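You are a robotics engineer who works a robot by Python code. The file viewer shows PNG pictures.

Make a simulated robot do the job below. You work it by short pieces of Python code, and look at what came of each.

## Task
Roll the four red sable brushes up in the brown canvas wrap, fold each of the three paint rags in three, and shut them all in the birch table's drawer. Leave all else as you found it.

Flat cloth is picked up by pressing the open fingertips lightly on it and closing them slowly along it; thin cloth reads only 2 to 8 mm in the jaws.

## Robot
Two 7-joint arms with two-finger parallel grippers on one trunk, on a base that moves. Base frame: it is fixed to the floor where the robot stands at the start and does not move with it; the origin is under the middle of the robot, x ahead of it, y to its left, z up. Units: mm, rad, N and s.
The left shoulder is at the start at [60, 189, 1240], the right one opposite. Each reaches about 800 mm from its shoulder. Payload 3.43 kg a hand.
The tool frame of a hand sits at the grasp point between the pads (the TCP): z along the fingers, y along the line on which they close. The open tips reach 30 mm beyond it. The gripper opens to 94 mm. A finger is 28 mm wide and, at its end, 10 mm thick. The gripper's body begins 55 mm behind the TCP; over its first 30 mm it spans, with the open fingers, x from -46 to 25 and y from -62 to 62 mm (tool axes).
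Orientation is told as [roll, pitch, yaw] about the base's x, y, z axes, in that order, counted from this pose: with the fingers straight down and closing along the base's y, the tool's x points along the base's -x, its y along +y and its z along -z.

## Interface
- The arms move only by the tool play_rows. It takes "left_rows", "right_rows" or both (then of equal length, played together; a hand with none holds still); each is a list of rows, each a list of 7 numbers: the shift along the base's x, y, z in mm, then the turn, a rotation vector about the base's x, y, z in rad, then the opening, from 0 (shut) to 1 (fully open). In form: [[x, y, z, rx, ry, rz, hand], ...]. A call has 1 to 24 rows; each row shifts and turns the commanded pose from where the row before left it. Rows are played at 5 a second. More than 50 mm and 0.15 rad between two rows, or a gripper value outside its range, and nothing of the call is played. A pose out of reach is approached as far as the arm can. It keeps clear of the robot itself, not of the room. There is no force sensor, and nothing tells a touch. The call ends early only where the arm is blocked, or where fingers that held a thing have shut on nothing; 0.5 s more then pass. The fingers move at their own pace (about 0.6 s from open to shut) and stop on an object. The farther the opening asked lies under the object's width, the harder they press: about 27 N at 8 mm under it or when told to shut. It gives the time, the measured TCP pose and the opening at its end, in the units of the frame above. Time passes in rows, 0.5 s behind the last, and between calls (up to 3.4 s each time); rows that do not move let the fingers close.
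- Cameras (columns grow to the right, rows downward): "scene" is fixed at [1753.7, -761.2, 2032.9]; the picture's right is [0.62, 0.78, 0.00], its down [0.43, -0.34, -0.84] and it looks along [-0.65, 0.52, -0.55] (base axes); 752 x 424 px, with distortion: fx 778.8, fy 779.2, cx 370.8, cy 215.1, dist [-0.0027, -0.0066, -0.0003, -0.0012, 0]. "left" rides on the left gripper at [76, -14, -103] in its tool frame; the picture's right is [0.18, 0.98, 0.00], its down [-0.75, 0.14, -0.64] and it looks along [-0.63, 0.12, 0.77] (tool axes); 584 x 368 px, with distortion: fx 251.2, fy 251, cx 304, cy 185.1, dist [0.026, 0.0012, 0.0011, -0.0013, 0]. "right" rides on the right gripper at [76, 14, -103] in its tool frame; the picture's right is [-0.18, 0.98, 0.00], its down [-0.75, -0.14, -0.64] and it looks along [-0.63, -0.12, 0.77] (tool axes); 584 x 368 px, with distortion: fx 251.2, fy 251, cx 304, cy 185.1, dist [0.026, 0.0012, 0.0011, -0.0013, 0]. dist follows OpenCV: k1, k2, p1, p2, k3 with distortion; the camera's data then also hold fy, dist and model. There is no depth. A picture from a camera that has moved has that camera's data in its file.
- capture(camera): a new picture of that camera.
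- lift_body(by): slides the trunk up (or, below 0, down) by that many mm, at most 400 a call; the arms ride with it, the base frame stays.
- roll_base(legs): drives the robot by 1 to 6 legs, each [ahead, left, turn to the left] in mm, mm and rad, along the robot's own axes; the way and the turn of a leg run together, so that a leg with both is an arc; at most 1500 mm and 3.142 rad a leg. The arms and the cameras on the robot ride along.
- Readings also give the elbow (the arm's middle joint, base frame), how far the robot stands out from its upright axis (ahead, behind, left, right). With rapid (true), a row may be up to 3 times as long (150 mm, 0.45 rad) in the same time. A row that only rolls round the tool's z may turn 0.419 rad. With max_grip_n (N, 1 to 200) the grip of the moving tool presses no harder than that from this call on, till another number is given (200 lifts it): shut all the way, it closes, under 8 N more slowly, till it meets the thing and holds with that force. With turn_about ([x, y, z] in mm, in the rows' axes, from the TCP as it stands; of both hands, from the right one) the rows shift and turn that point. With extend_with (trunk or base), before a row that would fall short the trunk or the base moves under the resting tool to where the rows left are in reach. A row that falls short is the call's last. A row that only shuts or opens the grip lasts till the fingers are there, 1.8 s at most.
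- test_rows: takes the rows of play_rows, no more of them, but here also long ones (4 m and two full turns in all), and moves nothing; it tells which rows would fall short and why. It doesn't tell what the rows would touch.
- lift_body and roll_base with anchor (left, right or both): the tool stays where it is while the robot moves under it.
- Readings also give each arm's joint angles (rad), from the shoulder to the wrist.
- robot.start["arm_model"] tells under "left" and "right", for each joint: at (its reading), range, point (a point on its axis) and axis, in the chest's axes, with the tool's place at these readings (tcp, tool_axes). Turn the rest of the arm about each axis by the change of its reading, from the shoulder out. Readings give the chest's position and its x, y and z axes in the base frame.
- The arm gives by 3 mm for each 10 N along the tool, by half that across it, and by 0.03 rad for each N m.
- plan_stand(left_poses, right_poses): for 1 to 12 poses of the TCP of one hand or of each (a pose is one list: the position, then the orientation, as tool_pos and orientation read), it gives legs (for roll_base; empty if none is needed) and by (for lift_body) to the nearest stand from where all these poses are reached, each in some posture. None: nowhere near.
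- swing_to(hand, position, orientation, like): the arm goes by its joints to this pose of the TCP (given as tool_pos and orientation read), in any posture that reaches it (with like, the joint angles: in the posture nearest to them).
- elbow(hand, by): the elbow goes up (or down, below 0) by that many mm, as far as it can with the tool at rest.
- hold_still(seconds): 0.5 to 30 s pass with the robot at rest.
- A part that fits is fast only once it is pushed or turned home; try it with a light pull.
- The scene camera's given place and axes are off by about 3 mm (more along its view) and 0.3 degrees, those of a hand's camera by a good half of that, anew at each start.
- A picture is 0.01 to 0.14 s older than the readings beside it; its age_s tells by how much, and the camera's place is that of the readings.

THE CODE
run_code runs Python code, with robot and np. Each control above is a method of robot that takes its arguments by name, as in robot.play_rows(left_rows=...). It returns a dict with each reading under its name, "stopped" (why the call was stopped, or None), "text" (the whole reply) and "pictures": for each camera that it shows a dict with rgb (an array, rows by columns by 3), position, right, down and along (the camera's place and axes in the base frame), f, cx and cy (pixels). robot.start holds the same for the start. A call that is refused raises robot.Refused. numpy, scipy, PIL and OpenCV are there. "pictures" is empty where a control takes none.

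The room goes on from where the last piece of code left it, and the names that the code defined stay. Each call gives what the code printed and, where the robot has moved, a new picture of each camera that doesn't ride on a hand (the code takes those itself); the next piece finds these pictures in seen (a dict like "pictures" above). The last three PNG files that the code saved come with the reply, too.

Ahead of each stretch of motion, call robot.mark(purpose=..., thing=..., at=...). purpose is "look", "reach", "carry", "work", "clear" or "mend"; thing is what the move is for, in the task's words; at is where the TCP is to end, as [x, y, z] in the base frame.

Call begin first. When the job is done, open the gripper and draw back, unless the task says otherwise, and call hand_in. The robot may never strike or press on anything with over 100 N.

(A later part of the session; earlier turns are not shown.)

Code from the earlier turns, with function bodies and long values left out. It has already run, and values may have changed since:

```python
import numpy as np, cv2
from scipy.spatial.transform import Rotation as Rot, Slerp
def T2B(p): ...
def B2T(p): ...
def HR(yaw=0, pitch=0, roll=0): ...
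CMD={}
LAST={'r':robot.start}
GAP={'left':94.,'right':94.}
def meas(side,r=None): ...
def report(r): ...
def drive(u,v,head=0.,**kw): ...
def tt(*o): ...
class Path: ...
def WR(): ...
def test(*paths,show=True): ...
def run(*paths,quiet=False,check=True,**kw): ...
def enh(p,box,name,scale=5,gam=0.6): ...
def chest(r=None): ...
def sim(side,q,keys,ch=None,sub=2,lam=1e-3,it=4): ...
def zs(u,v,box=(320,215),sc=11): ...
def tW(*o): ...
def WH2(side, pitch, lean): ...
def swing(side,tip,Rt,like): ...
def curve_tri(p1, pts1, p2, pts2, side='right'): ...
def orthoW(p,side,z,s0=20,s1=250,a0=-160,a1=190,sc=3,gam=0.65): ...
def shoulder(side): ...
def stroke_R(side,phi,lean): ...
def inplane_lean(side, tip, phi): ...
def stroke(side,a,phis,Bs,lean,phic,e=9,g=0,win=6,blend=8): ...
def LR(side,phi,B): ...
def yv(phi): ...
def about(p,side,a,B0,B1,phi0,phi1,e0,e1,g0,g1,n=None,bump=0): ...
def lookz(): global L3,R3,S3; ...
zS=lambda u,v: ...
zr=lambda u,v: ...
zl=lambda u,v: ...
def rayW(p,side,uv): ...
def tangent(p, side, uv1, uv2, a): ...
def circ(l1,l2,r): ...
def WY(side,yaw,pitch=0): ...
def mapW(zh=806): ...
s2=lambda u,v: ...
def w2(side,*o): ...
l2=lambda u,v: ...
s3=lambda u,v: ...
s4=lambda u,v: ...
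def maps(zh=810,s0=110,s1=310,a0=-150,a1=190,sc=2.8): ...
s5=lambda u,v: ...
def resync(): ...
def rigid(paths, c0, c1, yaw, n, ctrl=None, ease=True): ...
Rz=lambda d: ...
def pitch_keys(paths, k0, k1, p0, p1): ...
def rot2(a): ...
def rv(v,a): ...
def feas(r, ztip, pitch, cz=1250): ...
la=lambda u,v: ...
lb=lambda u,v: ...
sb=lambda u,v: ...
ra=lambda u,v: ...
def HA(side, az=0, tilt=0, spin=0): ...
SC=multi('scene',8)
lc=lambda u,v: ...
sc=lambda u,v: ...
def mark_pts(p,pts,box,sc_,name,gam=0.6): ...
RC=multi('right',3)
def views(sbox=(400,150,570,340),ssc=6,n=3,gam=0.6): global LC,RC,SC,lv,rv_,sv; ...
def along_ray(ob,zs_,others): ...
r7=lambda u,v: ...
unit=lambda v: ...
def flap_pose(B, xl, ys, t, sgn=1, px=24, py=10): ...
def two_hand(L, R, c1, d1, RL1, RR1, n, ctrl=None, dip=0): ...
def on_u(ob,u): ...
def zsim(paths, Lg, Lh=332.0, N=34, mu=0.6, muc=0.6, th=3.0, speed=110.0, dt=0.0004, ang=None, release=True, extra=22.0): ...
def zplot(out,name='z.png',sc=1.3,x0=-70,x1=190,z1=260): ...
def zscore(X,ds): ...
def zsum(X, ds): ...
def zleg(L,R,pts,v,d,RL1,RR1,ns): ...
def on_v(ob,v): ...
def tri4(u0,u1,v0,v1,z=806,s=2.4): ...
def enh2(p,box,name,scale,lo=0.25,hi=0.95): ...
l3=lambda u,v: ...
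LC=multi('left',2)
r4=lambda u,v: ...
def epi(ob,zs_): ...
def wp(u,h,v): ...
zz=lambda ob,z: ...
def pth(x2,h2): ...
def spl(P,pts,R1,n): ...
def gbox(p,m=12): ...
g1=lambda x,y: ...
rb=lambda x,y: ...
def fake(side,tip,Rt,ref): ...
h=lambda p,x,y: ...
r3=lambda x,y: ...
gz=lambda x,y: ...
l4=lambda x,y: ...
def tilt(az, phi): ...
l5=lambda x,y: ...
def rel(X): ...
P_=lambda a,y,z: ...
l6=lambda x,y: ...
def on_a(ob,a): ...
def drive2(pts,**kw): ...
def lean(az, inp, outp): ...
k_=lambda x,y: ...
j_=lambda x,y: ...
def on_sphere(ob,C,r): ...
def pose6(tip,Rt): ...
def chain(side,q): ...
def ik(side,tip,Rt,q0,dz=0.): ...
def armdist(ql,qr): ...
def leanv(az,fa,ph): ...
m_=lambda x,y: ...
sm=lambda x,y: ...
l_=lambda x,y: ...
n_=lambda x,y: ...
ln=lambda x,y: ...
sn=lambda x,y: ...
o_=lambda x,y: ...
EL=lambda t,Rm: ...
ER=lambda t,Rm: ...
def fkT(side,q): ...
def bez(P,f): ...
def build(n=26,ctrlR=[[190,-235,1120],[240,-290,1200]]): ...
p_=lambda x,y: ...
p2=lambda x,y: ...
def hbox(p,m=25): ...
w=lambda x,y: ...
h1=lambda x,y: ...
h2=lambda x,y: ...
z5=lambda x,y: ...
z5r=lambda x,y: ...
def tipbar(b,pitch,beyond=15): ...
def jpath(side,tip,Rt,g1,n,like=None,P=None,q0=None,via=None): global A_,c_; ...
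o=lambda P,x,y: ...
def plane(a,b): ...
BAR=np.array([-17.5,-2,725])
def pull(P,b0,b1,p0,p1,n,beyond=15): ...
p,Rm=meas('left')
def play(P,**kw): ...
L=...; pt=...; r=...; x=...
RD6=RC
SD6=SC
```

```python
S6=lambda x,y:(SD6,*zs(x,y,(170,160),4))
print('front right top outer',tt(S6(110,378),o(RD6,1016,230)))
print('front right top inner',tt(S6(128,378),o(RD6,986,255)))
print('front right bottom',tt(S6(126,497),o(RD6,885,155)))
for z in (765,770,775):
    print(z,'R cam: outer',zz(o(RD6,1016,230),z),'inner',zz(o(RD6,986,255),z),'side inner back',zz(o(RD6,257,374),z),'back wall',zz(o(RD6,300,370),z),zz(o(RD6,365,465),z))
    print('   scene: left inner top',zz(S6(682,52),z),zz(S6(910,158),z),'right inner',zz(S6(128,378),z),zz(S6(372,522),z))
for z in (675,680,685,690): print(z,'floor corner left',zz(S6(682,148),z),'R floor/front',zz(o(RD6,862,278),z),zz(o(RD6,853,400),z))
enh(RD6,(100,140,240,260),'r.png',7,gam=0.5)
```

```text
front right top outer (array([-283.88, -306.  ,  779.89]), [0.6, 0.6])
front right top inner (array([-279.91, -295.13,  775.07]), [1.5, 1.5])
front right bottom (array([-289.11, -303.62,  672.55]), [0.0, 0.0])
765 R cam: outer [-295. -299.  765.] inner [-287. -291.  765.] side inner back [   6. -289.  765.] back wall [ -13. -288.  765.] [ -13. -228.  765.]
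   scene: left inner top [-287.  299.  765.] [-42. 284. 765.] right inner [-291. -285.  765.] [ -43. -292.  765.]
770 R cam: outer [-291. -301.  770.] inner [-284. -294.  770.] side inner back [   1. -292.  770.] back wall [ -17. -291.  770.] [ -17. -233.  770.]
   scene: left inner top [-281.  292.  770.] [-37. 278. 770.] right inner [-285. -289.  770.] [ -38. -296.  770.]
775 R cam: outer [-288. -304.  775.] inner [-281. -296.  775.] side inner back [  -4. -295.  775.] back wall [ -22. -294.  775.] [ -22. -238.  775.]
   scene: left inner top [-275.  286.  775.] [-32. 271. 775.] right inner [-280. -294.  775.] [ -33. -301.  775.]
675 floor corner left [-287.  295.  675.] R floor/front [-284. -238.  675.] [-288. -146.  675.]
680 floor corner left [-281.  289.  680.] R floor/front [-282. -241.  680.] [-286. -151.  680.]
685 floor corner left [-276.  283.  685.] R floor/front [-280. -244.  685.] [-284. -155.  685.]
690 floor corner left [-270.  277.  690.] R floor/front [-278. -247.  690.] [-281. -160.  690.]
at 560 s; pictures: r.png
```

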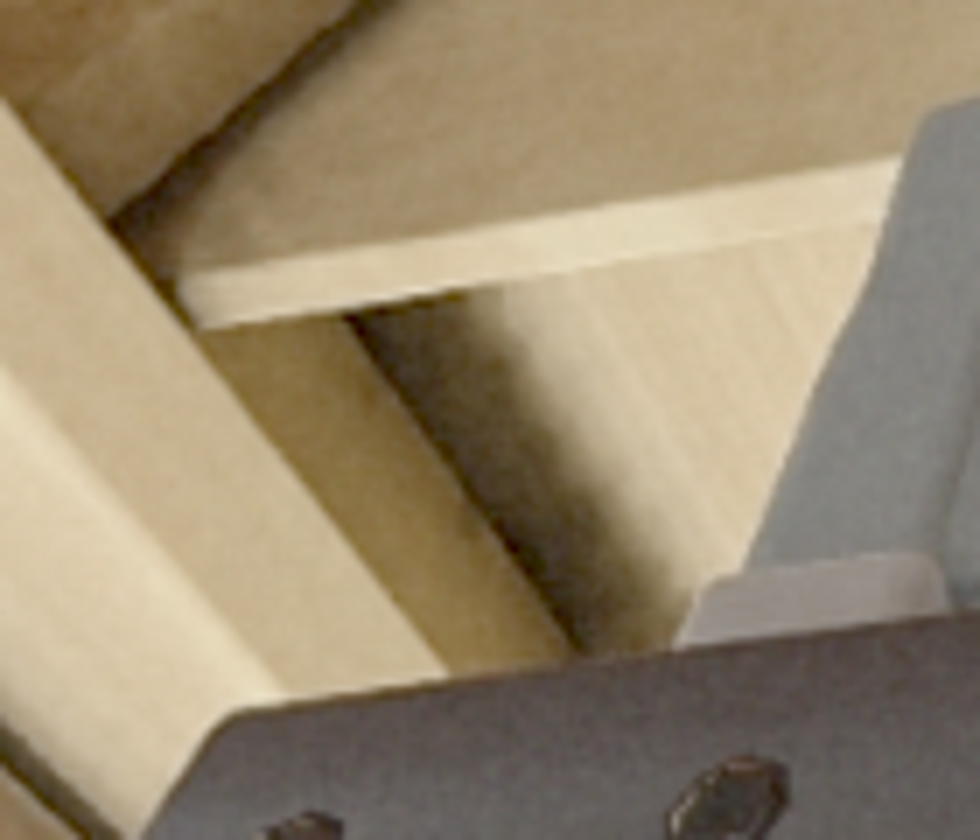

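```python
print(zz(o(RD6,300,370),680))
def robT():
    x,y,th=LAST['r']['robot x, y, heading']; return B2T([x,y,0])[:2]
def inplane(side,tip,pitch,yaw=None,rob=None):
    rob=robT() if rob is None else np.array(rob,float); s=1 if side=='left' else -1
    sh=rob+[60,189*s]; d=np.array(tip[:2])-sh; az=np.arctan2(d[1],d[0]); ax=np.array([-np.sin(az),np.cos(az),0])
    return Rot.from_rotvec(ax*np.radians(pitch)).as_matrix()@HR(-90*s if yaw is None else yaw)
def ikat(side,tip,Rt,q0,rob,cz):
    d=np.r_[np.array(rob,float)-robT(),cz-LAST['r']['chest position'][2]]
    return ik(side,np.array(tip,float)-d,Rt,q0)
qL=LAST['r']['left_joint angles']; qR=[-0.3,1.2,0.5,1.2,0,0.2,-1.3]
poses={'pick':((58,-113,803),(52,-357,801),0),'lift':((58,-113,880),(52,-357,880),0),'place':((-205,-5,683),(-205,-251,683),0),
 'gpress':((150,-135,805),(150,-280,805),-25),'gpinch':((-8,-135,803),(-8,-280,803),-58),'glay':((-120,-90,684),(-120,-235,684),-15)}
for rob in ((-520,-225),(-490,-225),(-460,-225)):
  for cz in (1287,1230):
    print(rob,cz)
    for k,(pl_,pr_,pt) in poses.items():
        a,ea=ikat('left',pl_,inplane('left',pl_,pt,rob=rob),[0,1.2,0.6,1.1,0,0,-1.5],rob,cz); b,eb=ikat('right',pr_,inplane('right',pr_,pt,rob=rob),qR,rob,cz)
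        print('  %7s'%k,a.round(2),round(ea,1),b.round(2),round(eb,1))
```

```text
[  63. -239.  680.]
(-520, -225) 1287
     pick [-0.14  1.65  0.12  0.61  0.    0.76 -1.43] 0.0 [-0.12  1.6   0.13  0.7  -0.    0.7  -1.45] 0.0
     lift [-0.14  1.31  0.26  0.83  0.    0.73 -1.43] 0.0 [-0.12  1.29  0.24  0.93 -0.    0.68 -1.45] 0.0
    place [ 0.13  1.42  0.77  1.12 -0.02 -0.17 -1.69] 0.0 [-0.58  1.48  0.64  1.06  0.1  -0.04 -1.09] 0.0
   gpress [-0.16  1.72  0.11  0.54  0.01  0.33 -1.43] 0.0 [-0.22  1.8   0.01  0.51 -0.02  0.38 -1.33] 0.0
   gpinch [-0.21  1.31  0.94  1.   -0.01 -1.13 -1.36] 0.0 [-0.3   1.35  0.84  1.05  0.02 -1.12 -1.28] 0.0
     glay [-0.15  1.46  0.73  1.03 -0.01 -0.34 -1.41] 0.0 [-0.5   1.54  0.57  1.    0.03 -0.23 -1.1 ] 0.0
(-520, -225) 1230
     pick [-0.14  1.38  0.24  0.79  0.    0.73 -1.43] 0.0 [-0.12  1.36  0.22  0.88 -0.    0.68 -1.45] 0.0
     lift [-0.14  1.13  0.29  0.94  0.    0.77 -1.43] 0.0 [-0.12  1.12  0.26  1.04 -0.    0.72 -1.45] 0.0
    place [ 0.13  1.18  0.84  1.33 -0.01 -0.21 -1.7 ] 0.0 [-0.58  1.25  0.69  1.28  0.05 -0.07 -1.04] 0.0
   gpress [-0.16  1.42  0.27  0.73  0.02  0.28 -1.43] 0.0 [-0.22  1.48  0.18  0.74 -0.02  0.3  -1.33] 0.0
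   gpinch [-0.21  1.06  1.01  1.2  -0.01 -1.15 -1.36] 0.0 [-0.3   1.1   0.92  1.25  0.02 -1.14 -1.28] 0.0
     glay [-0.15  1.21  0.82  1.22 -0.01 -0.38 -1.41] 0.0 [-0.5   1.29  0.66  1.19  0.03 -0.27 -1.1 ] 0.0
(-490, -225) 1287
     pick [-0.15  1.46  0.28  0.79  0.    0.6  -1.42] 0.0 [-0.12  1.45  0.26  0.88 -0.01  0.55 -1.44] 0.0
     lift [-0.15  1.18  0.37  0.99  0.    0.61 -1.42] 0.0 [-0.12  1.17  0.33  1.08 -0.    0.56 -1.44] 0.0
    place [ 0.15  1.4   0.83  1.17 -0.01 -0.26 -1.72] 0.0 [-0.64  1.46  0.66  1.14  0.03 -0.12 -0.96] 0.0
   gpress [-0.17  1.52  0.31  0.72  0.03  0.16 -1.43] 0.0 [-0.23  1.57  0.22  0.73 -0.03  0.19 -1.3 ] 0.0
   gpinch [-0.22  1.29  1.    1.04 -0.01 -1.21 -1.34] 0.0 [-0.32  1.32  0.91  1.09  0.02 -1.2  -1.26] 0.0
     glay [-0.16  1.43  0.8   1.07 -0.01 -0.43 -1.4 ] 0.0 [-0.54  1.5   0.64  1.05  0.03 -0.31 -1.06] 0.0
(-490, -225) 1230
     pick [-0.15  1.24  0.36  0.94  0.    0.6  -1.42] 0.0 [-0.12  1.24  0.32  1.03 -0.01  0.55 -1.44] 0.0
     lift [-0.15  1.01  0.38  1.09  0.    0.65 -1.42] 0.0 [-0.12  1.01  0.33  1.19 -0.    0.61 -1.44] 0.0
    place [ 0.15  1.17  0.9   1.37 -0.01 -0.3  -1.72] 0.0 [-0.64  1.23  0.73  1.34  0.03 -0.15 -0.95] 0.0
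   gpress [-0.16  1.28  0.4   0.88  0.03  0.15 -1.44] 0.0 [-0.23  1.33  0.31  0.9  -0.04  0.16 -1.3 ] 0.0
   gpinch [-0.22  1.03  1.08  1.24 -0.01 -1.23 -1.34] 0.0 [-0.32  1.07  0.99  1.29  0.02 -1.23 -1.26] 0.0
     glay [-0.16  1.19  0.88  1.27 -0.01 -0.47 -1.4 ] 0.0 [-0.54  1.26  0.72  1.25  0.02 -0.35 -1.05] 0.0
(-460, -225) 1287
     pick [-0.16  1.34  0.4   0.93  0.    0.47 -1.41] 0.0 [-0.13  1.34  0.36  1.01 -0.01  0.43 -1.43] 0.0
     lift [-0.16  1.07  0.45  1.12  0.    0.5  -1.41] 0.0 [-0.13  1.07  0.4   1.21 -0.01  0.45 -1.43] 0.0
    place [ 0.18  1.4   0.89  1.2  -0.01 -0.35 -1.74] 0.0 [-0.71  1.44  0.71  1.18  0.02 -0.19 -0.88] 0.0
   gpress [-0.17  1.37  0.46  0.82  0.11  0.04 -1.5 ] 0.0 [-0.25  1.42  0.38  0.84 -0.11  0.06 -1.21] 0.0
   gpinch [-0.24  1.28  1.07  1.07 -0.01 -1.29 -1.33] 0.0 [-0.35  1.31  0.98  1.12  0.02 -1.28 -1.24] 0.0
     glay [-0.18  1.42  0.86  1.11 -0.01 -0.52 -1.38] 0.0 [-0.58  1.47  0.69  1.1   0.02 -0.39 -1.01] 0.0
(-460, -225) 1230
     pick [-0.16  1.13  0.44  1.07  0.    0.49 -1.41] 0.0 [-0.13  1.14  0.4   1.16 -0.01  0.44 -1.43] 0.0
     lift [-0.16  0.91  0.45  1.23  0.    0.55 -1.41] 0.0 [-0.13  0.91  0.4   1.32 -0.01  0.51 -1.43] 0.0
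    place [ 0.18  1.16  0.95  1.41 -0.01 -0.39 -1.74] 0.0 [-0.71  1.21  0.78  1.38  0.02 -0.23 -0.87] 0.0
   gpress [-0.17  1.15  0.53  0.98  0.1   0.04 -1.5 ] 0.0 [-0.25  1.2   0.45  0.99 -0.11  0.06 -1.21] 0.0
   gpinch [-0.24  1.02  1.14  1.28 -0.01 -1.32 -1.33] 0.0 [-0.35  1.05  1.05  1.32  0.02 -1.31 -1.24] 0.0
     glay [-0.18  1.17  0.94  1.32 -0.01 -0.55 -1.39] 0.0 [-0.58  1.23  0.77  1.3   0.02 -0.42 -1.  ] 0.0
at 560 s; pictures: none, as the robot has not moved
```

```python
b=BAR+[-296-2,0,1]
t,R_=tipbar(b,-6)
L=Path('left').to(t,R_,n=2).grip(20,1)
robot.mark(purpose='clear',thing="drawer handle",at=T2B(t+[-8,0,95]-30*R_[:,2]).tolist())
r=play(L); report(r)
L=Path('left').by([-5,0,40],HR(-90,-4),n=2,ease=False)
tl=np.array([-2,-113,885.]); tr=np.array([-8,-357,885.])
spl(L,[(-300,-12,815),(-200,-50,870),tl],HR(-90,0),11)
L.k=[(p,R_,20 if i<3 else min(60,20+5*(i-2))) for i,(p,R_,g) in enumerate(L.k)]
R=jpath('right',tr,HR(90,0),60,13,like=[-0.12,1.25,0.3,1.0,0,0.6,-1.44])
print(sim('left',LAST['r']['left_joint angles'],L.k).round(2)); print(sim('right',LAST['r']['right_joint angles'],R.k).round(2))
for k in R.k: print(k[0].round(0),k[1][:,2].round(2))
test(L,R)
```

```text
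left tip [-313.74   -1.47  712.16] err [0.2  0.53 1.07] 0.2deg gap 19.7 q [0.21, 1.1, 1.36, 1.0, -0.05, -0.41, -1.74]
right tip [-156.76 -324.02  802.37] err [-0.84  0.33  0.5 ] 0.2deg gap 36.5 q [-0.3, 1.31, 0.18, 1.62, -0.91, 0.08, -0.36]
t 560.8 stopped None chest z 1286.8
[[ 0.22  1.01  1.38  1.07 -0.05 -0.4  -1.74  0.  ]
 [ 0.22  0.9   1.4   1.15 -0.04 -0.38 -1.75  0.  ]
 [ 0.18  0.72  1.42  1.3  -0.04 -0.36 -1.72  0.  ]
 [ 0.13  0.59  1.39  1.4  -0.03 -0.29 -1.68  0.  ]
 [ 0.07  0.52  1.33  1.44 -0.02 -0.2  -1.62  0.  ]
 [ 0.01  0.5   1.26  1.43 -0.02 -0.09 -1.57  0.  ]
 [-0.03  0.53  1.16  1.4   0.    0.02 -1.54  0.  ]
 [-0.07  0.59  1.06  1.32 -0.01  0.14 -1.5   0.  ]
 [-0.1   0.68  0.97  1.21 -0.01  0.26 -1.47  0.  ]
 [-0.12  0.79  0.87  1.08 -0.    0.38 -1.45  0.  ]
 [-0.14  0.91  0.76  0.96 -0.    0.5  -1.44  0.  ]
 [-0.15  1.03  0.65  0.83  0.    0.62 -1.43  0.  ]
 [-0.15  1.14  0.55  0.72  0.    0.73 -1.42  0.  ]]
[[-0.29  1.33  0.13  1.62 -0.88  0.11 -0.39  0.  ]
 [-0.28  1.35  0.08  1.61 -0.85  0.14 -0.44  0.  ]
 [-0.27  1.38  0.03  1.61 -0.8   0.17 -0.5   0.  ]
 [-0.25  1.39 -0.02  1.59 -0.72  0.21 -0.59  0.  ]
 [-0.24  1.41 -0.06  1.57 -0.63  0.26 -0.7   0.  ]
 [-0.22  1.42 -0.09  1.54 -0.54  0.3  -0.81  0.  ]
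 [-0.2   1.43 -0.12  1.51 -0.44  0.35 -0.92  0.  ]
 [-0.18  1.43 -0.14  1.47 -0.35  0.4  -1.03  0.  ]
 [-0.17  1.43 -0.16  1.44 -0.26  0.44 -1.14  0.  ]
 [-0.15  1.44 -0.18  1.41 -0.18  0.48 -1.23  0.  ]
 [-0.14  1.44 -0.19  1.38 -0.11  0.52 -1.32  0.  ]
 [-0.13  1.44 -0.2   1.36 -0.05  0.55 -1.39  0.  ]
 [-0.12  1.44 -0.21  1.34 -0.    0.57 -1.45  0.  ]]
[-145. -328.  804.] [ 0.01 -0.08 -1.  ]
[-132. -334.  807.] [ 0.03 -0.1  -0.99]
[-117. -340.  812.] [ 0.04 -0.11 -0.99]
[-102. -346.  818.] [ 0.05 -0.13 -0.99]
[ -88. -352.  824.] [ 0.05 -0.14 -0.99]
[ -74. -357.  831.] [ 0.04 -0.15 -0.99]
[ -61. -361.  839.] [ 0.04 -0.14 -0.99]
[ -49. -363.  848.] [ 0.03 -0.13 -0.99]
[ -39. -364.  856.] [ 0.02 -0.11 -0.99]
[ -29. -363.  864.] [ 0.01 -0.08 -1.  ]
[ -21. -361.  872.] [ 0.   -0.05 -1.  ]
[ -13. -359.  879.] [ 0.   -0.02 -1.  ]
[  -8. -357.  885.] [ 0.  0. -1.]
every row is in reach
at 561 s; pictures: scene
```

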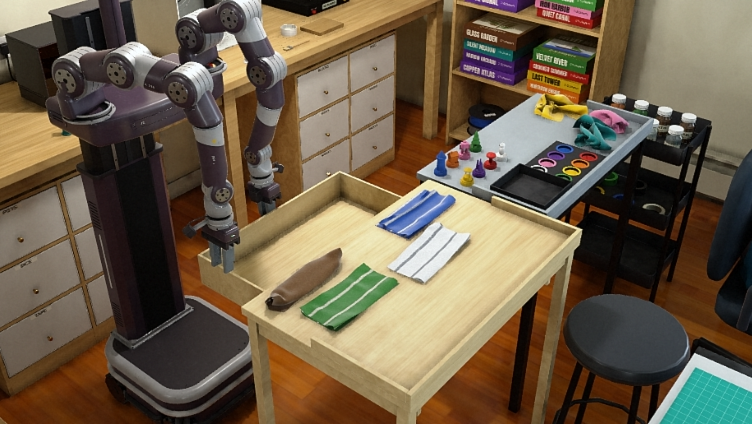

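```python
robot.mark(purpose='reach',thing="rolled canvas wrap with the brushes",at=T2B([55,-113,833]).tolist())
run(L,R)
drive(-500,-225); resync(); c_,A_=chest()
views(sbox=(240,220,400,350),ssc=6); LR1=LC; RR1=RC; SR1=SC
enh(RC,(0,0,584,368),'r.png',2,gam=0.6); enh(LC,(0,0,584,368),'l.png',2,gam=0.6)
```

```text
left tip [  -0.38 -113.13  886.6 ] err [ 1.62 -0.13  1.6 ] 0.2deg gap 60.5 q [-0.15, 1.39, -0.1, 1.24, -0.01, 0.62, -1.41]
right tip [  -8.89 -356.59  885.6 ] err [-0.89  0.41  0.6 ] 0.1deg gap 58.3 q [-0.12, 1.36, -0.1, 1.32, -0.0, 0.56, -1.45]
t 565.6 stopped None chest z 1283.1
left tip [  60.28 -113.34  886.1 ] err [0. 0. 0.] 0.0deg gap 60.5 q [-0.15, 1.39, -0.1, 1.24, -0.01, 0.61, -1.41]
right tip [  51.34 -357.2   885.7 ] err [0. 0. 0.] 0.0deg gap 58.3 q [-0.12, 1.35, -0.09, 1.32, -0.0, 0.56, -1.45]
t 567.2 stopped None chest z 1283.0
robot T [-497.38 -225.95    0.  ] 0.002
at 567 s; pictures: scene, s.png, r.png, l.png
```

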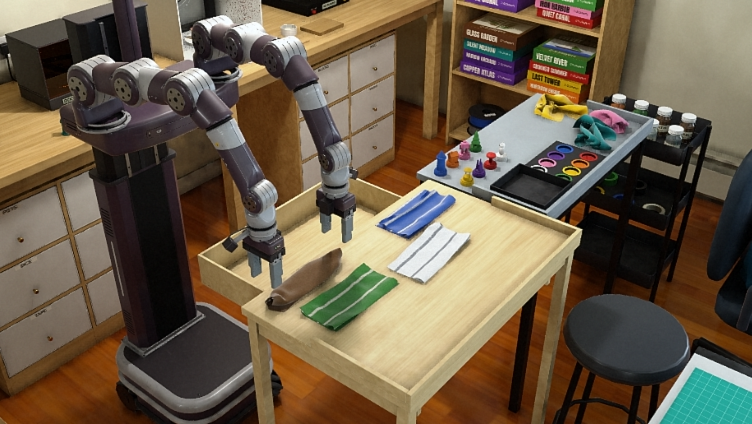

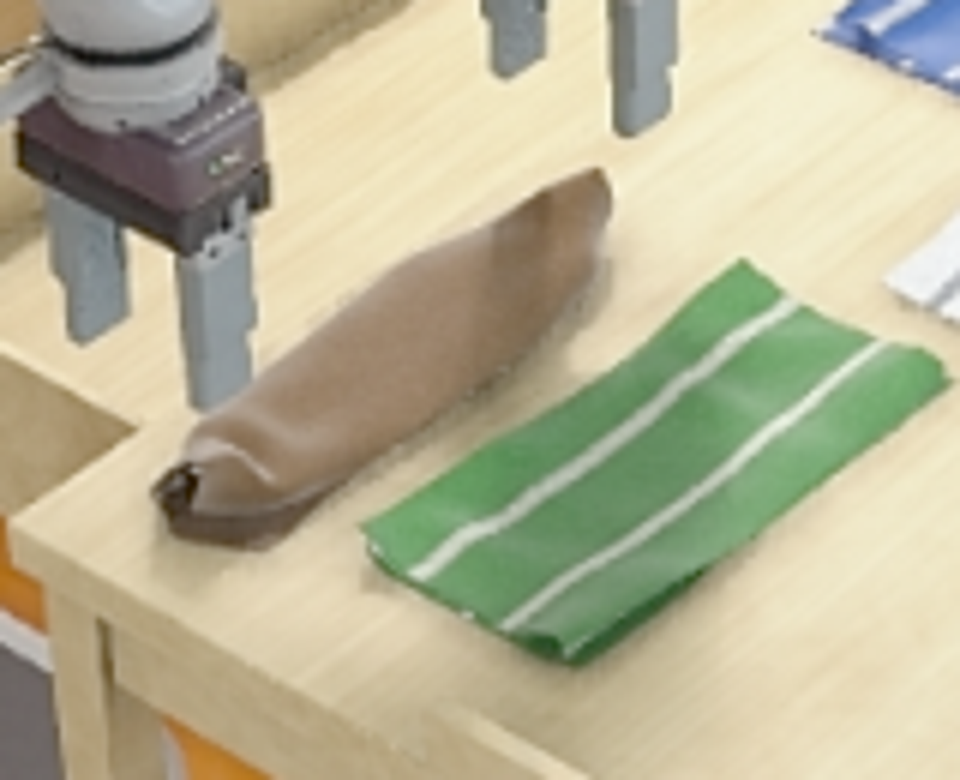

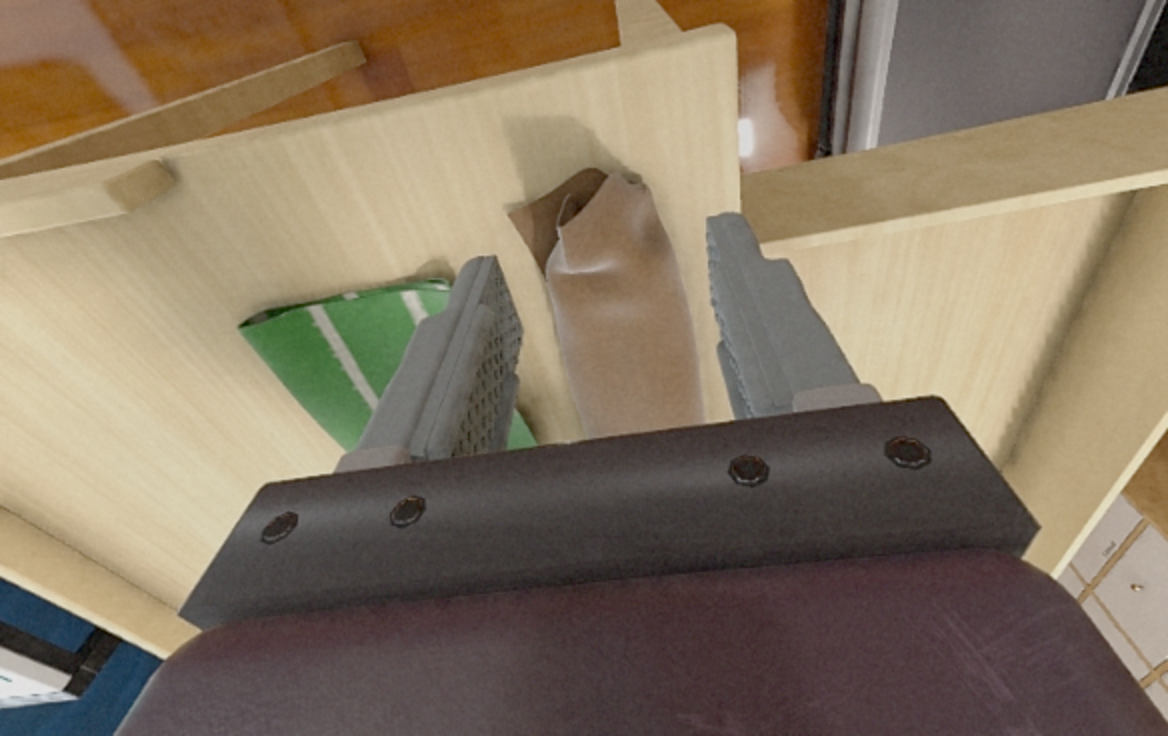

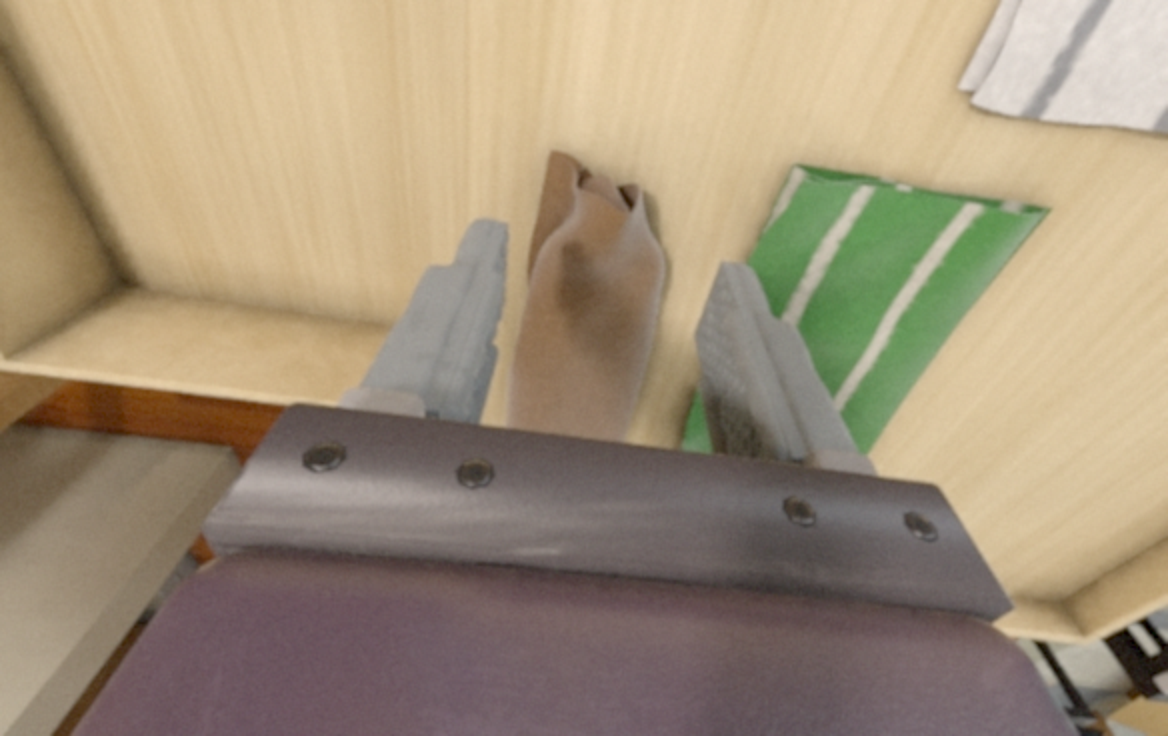

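```python
print('R tail corner',zz(rv_(508,214),803),'end top',zz(rv_(608,176),825),zz(rv_(640,178),822),zz(rv_(560,232),828),'tail',zz(rv_(590,168),805))
print('R sides',zz(rv_(548,275),815),zz(rv_(675,255),815),zz(rv_(575,400),815),zz(rv_(700,380),815))
print('L tail corner',zz(lv(553,151),812),'end',zz(lv(580,185),828),zz(lv(640,186),825),zz(lv(600,175),808))
print('L sides',zz(lv(530,250),812),zz(lv(663,260),815),zz(lv(512,390),817),zz(lv(640,395),817))
print('green',zz(rv_(238,327),803),zz(rv_(455,282),803),zz(lv(797,165),805),zz(lv(1050,210),805))
print('table edge R',zz(rv_(738,100),801),zz(rv_(740,200),801))
print('drawer L cam: floor corner',zz(lv(135,285),682),'rim corner',zz(lv(5,357),775),zz(lv(340,398),775))
print('drawer R cam',zz(rv_(770,252),773),zz(rv_(1135,192),773))
enh(RC,(230,60,370,220),'r.png',6,gam=0.6); enh(LC,(230,60,370,220),'l.png',6,gam=0.6)
```

```text
R tail corner [  97. -351.  803.] end top [  49. -366.  825.] [  37. -362.  822.] [  72. -349.  828.] tail [  57. -364.  805.]
R sides [  85. -324.  815.] [  27. -324.  815.] [  90. -246.  815.] [  21. -248.  815.]
L tail corner [  36. -101.  812.] end [  48. -106.  828.] [  71. -103.  825.] [  56. -108.  808.]
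L sides [  30. -144.  812.] [  89. -137.  815.] [  28. -226.  817.] [  97. -216.  817.]
green [ 251. -318.  803.] [ 133. -323.  803.] [135. -90. 805.] [249. -89. 805.]
table edge R [  -4. -377.  801.] [  -5. -337.  801.]
drawer L cam: floor corner [-265. -296.  682.] rim corner [-271. -292.  775.] [ -85. -292.  775.]
drawer R cam [ -25. -294.  773.] [-196. -293.  773.]
at 567 s; pictures: r.png, l.png
```

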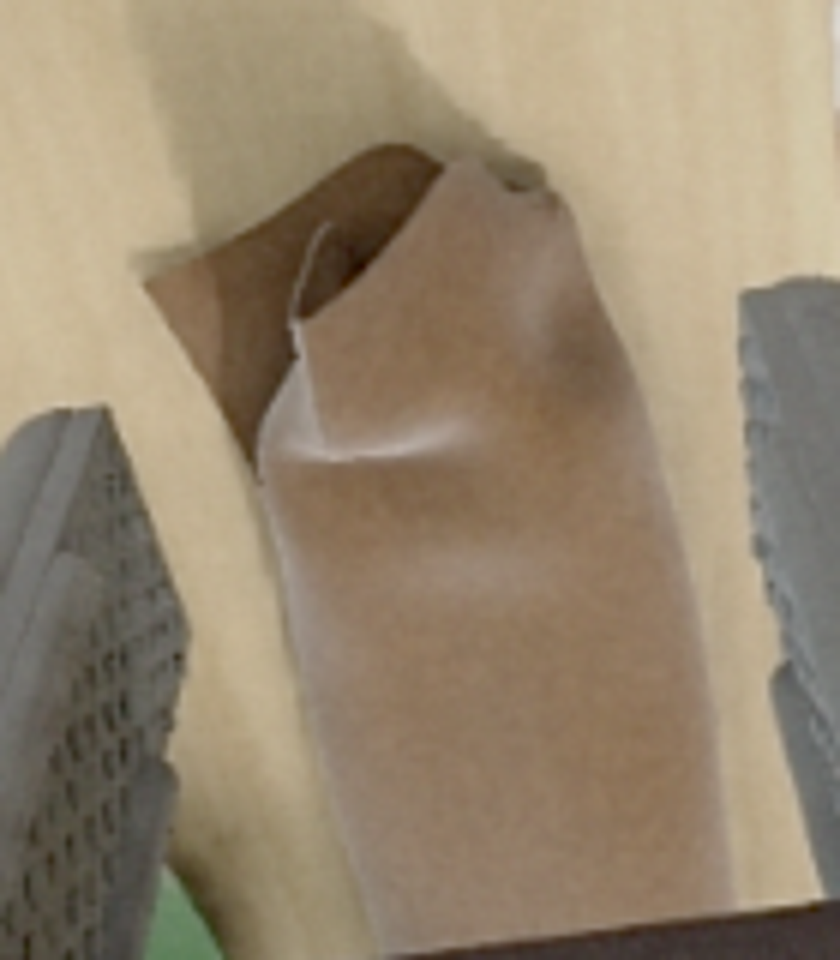

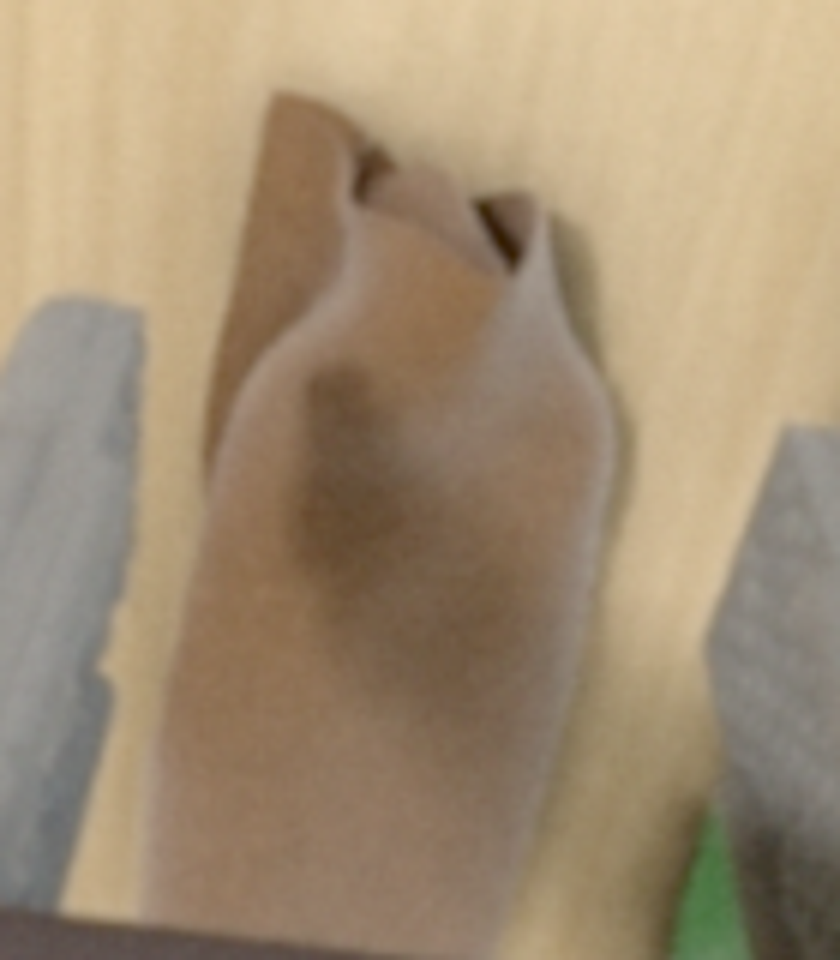

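```python
L=Path('left').to([58,-115,803],HR(-90),g=76,n=5); R=Path('right').to([59,-353,801],HR(90),g=86,n=5)
run(L,R)
views(sbox=(240,220,400,350),ssc=6)
```

```text
left tip [  57.15 -114.81  804.1 ] err [-0.85  0.19  1.1 ] 0.2deg gap 76.3 q [-0.16, 1.63, -0.1, 1.0, -0.0, 0.6, -1.42]
right tip [  58.97 -352.74  802.2 ] err [-0.03  0.26  1.2 ] 0.0deg gap 86.4 q [-0.12, 1.64, -0.11, 1.01, 0.0, 0.6, -1.45]
t 569.1 stopped None chest z 1282.8
at 569 s; pictures: scene, s.png, r.png, l.png
```

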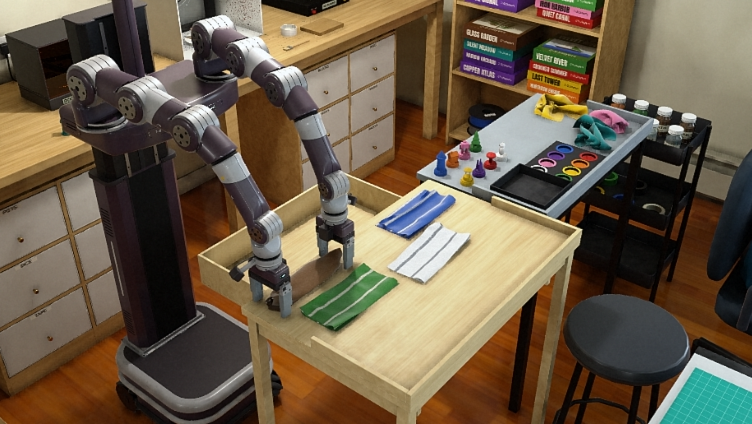

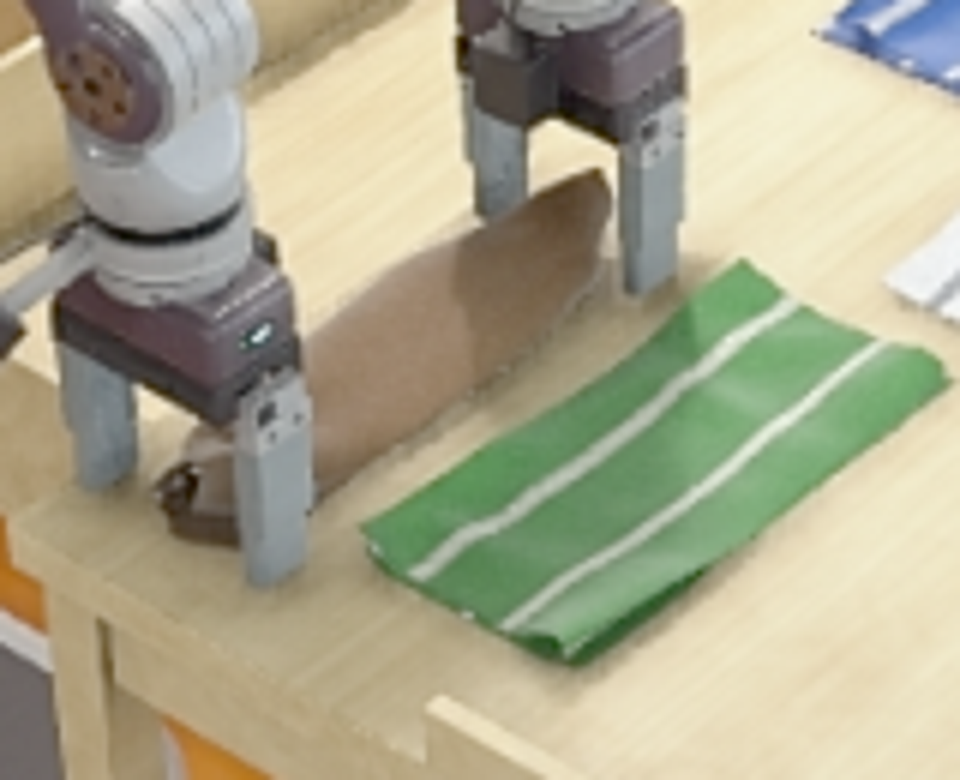

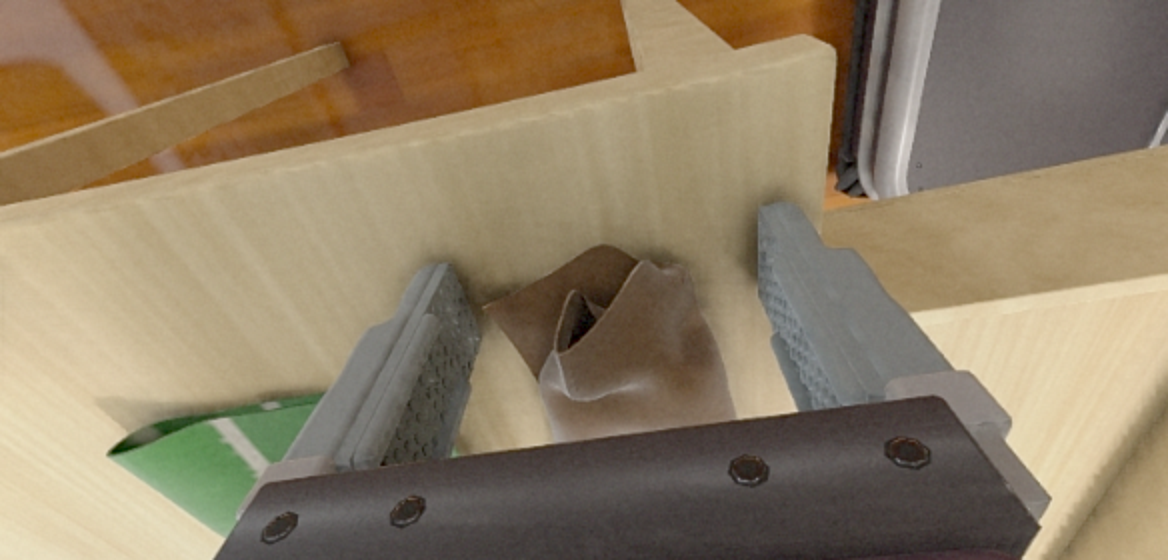

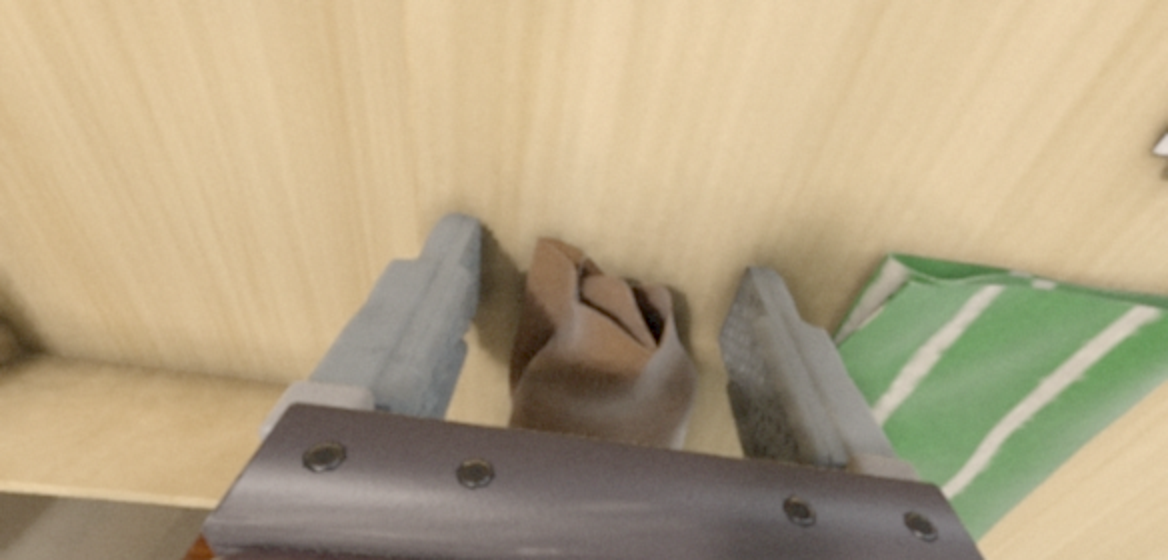

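```python
L=Path('left').by([-1,1,-1],g=50,n=2).grip(0,4).wait(2); R=Path('right').by([-3,-1,-1],g=54,n=2).grip(0,4).wait(2)
try: run(L,R,max_grip_n=14)
except RuntimeError as e: print(e)
views(sbox=(240,220,400,350),ssc=6)
```

```text
left tip [  56.31 -113.58  803.7 ] err [-0.69  0.42  1.7 ] 0.3deg gap 12.5 q [-0.15, 1.63, -0.09, 1.01, -0.0, 0.59, -1.42]
right tip [  55.81 -353.86  801.  ] err [-0.19  0.14  1.  ] 0.2deg gap 6.7 q [-0.12, 1.64, -0.1, 1.02, -0.0, 0.59, -1.44]
t 574.3 stopped None chest z 1282.9
at 575 s; pictures: scene, s.png, r.png, l.png
```

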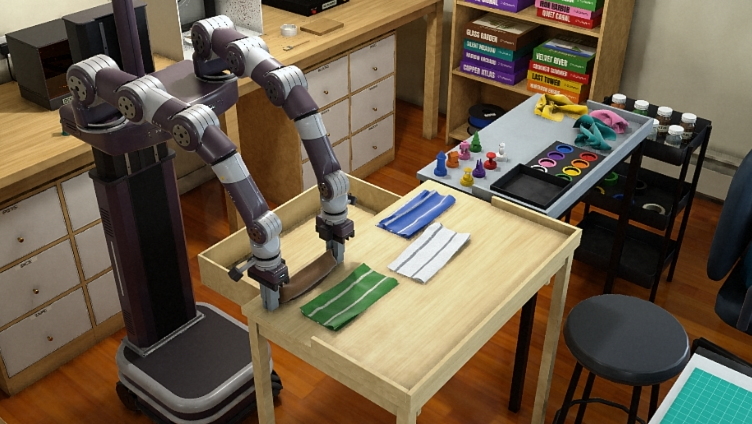

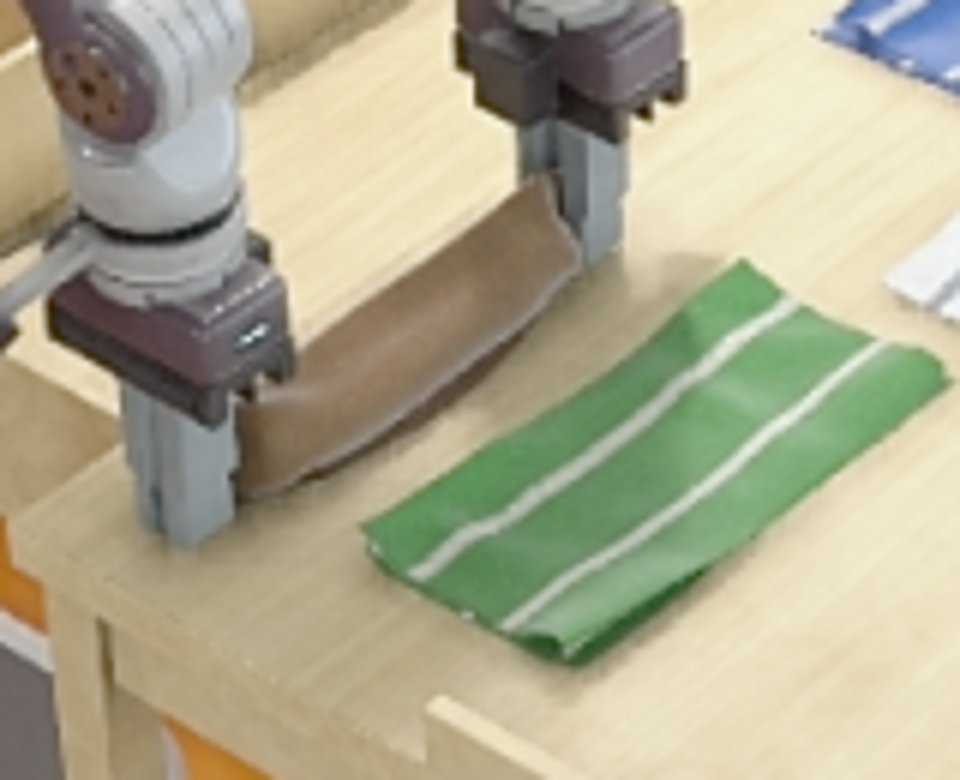

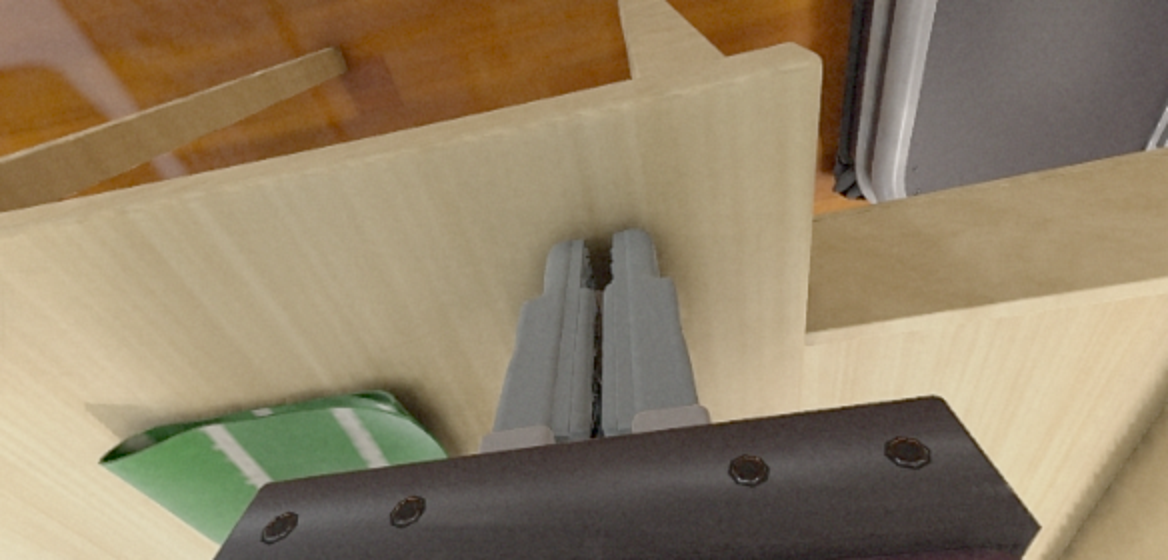

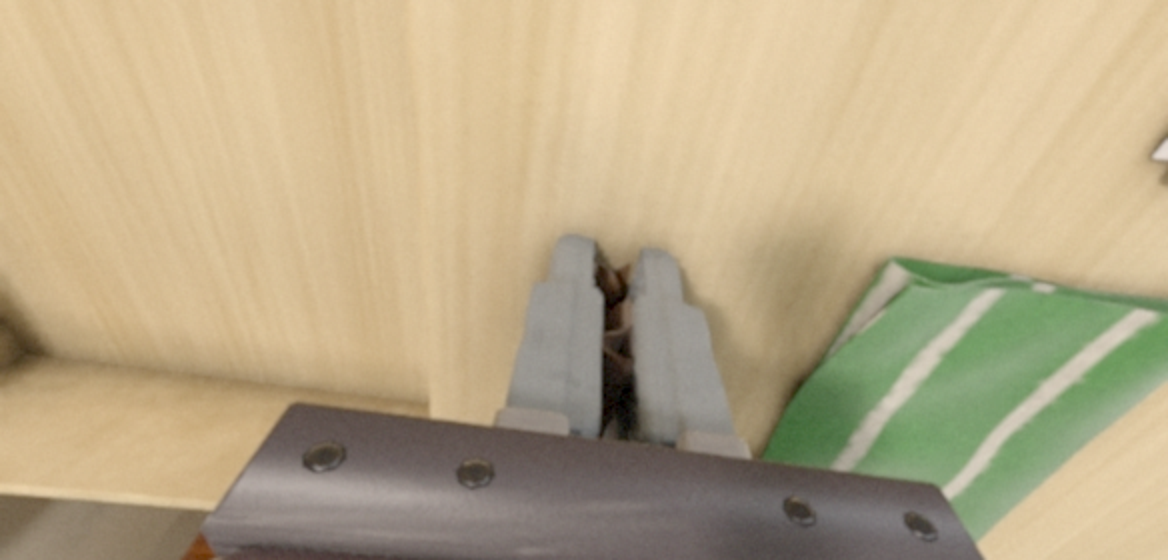

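```python
robot.mark(purpose='carry',thing="rolled canvas wrap with the brushes",at=T2B([-200,-8,714]).tolist())
L=Path('left').by([-6,3,52],n=5); R=Path('right').by([-6,7,54],n=5)
try: run(L,R)
except RuntimeError as e: print(e)
views(sbox=(240,210,400,340),ssc=6)
```

```text
left tip [  49.16 -109.58  854.9 ] err [-1.84  1.42  0.9 ] 0.2deg gap 12.0 q [-0.15, 1.42, -0.05, 1.21, -0.0, 0.55, -1.42]
right tip [  49.5  -347.21  855.3 ] err [-0.5  -0.21  1.3 ] 0.3deg gap 6.7 q [-0.14, 1.43, -0.06, 1.22, -0.01, 0.55, -1.42]
t 577.1 stopped None chest z 1282.8
at 577 s; pictures: scene, s.png, r.png, l.png
```

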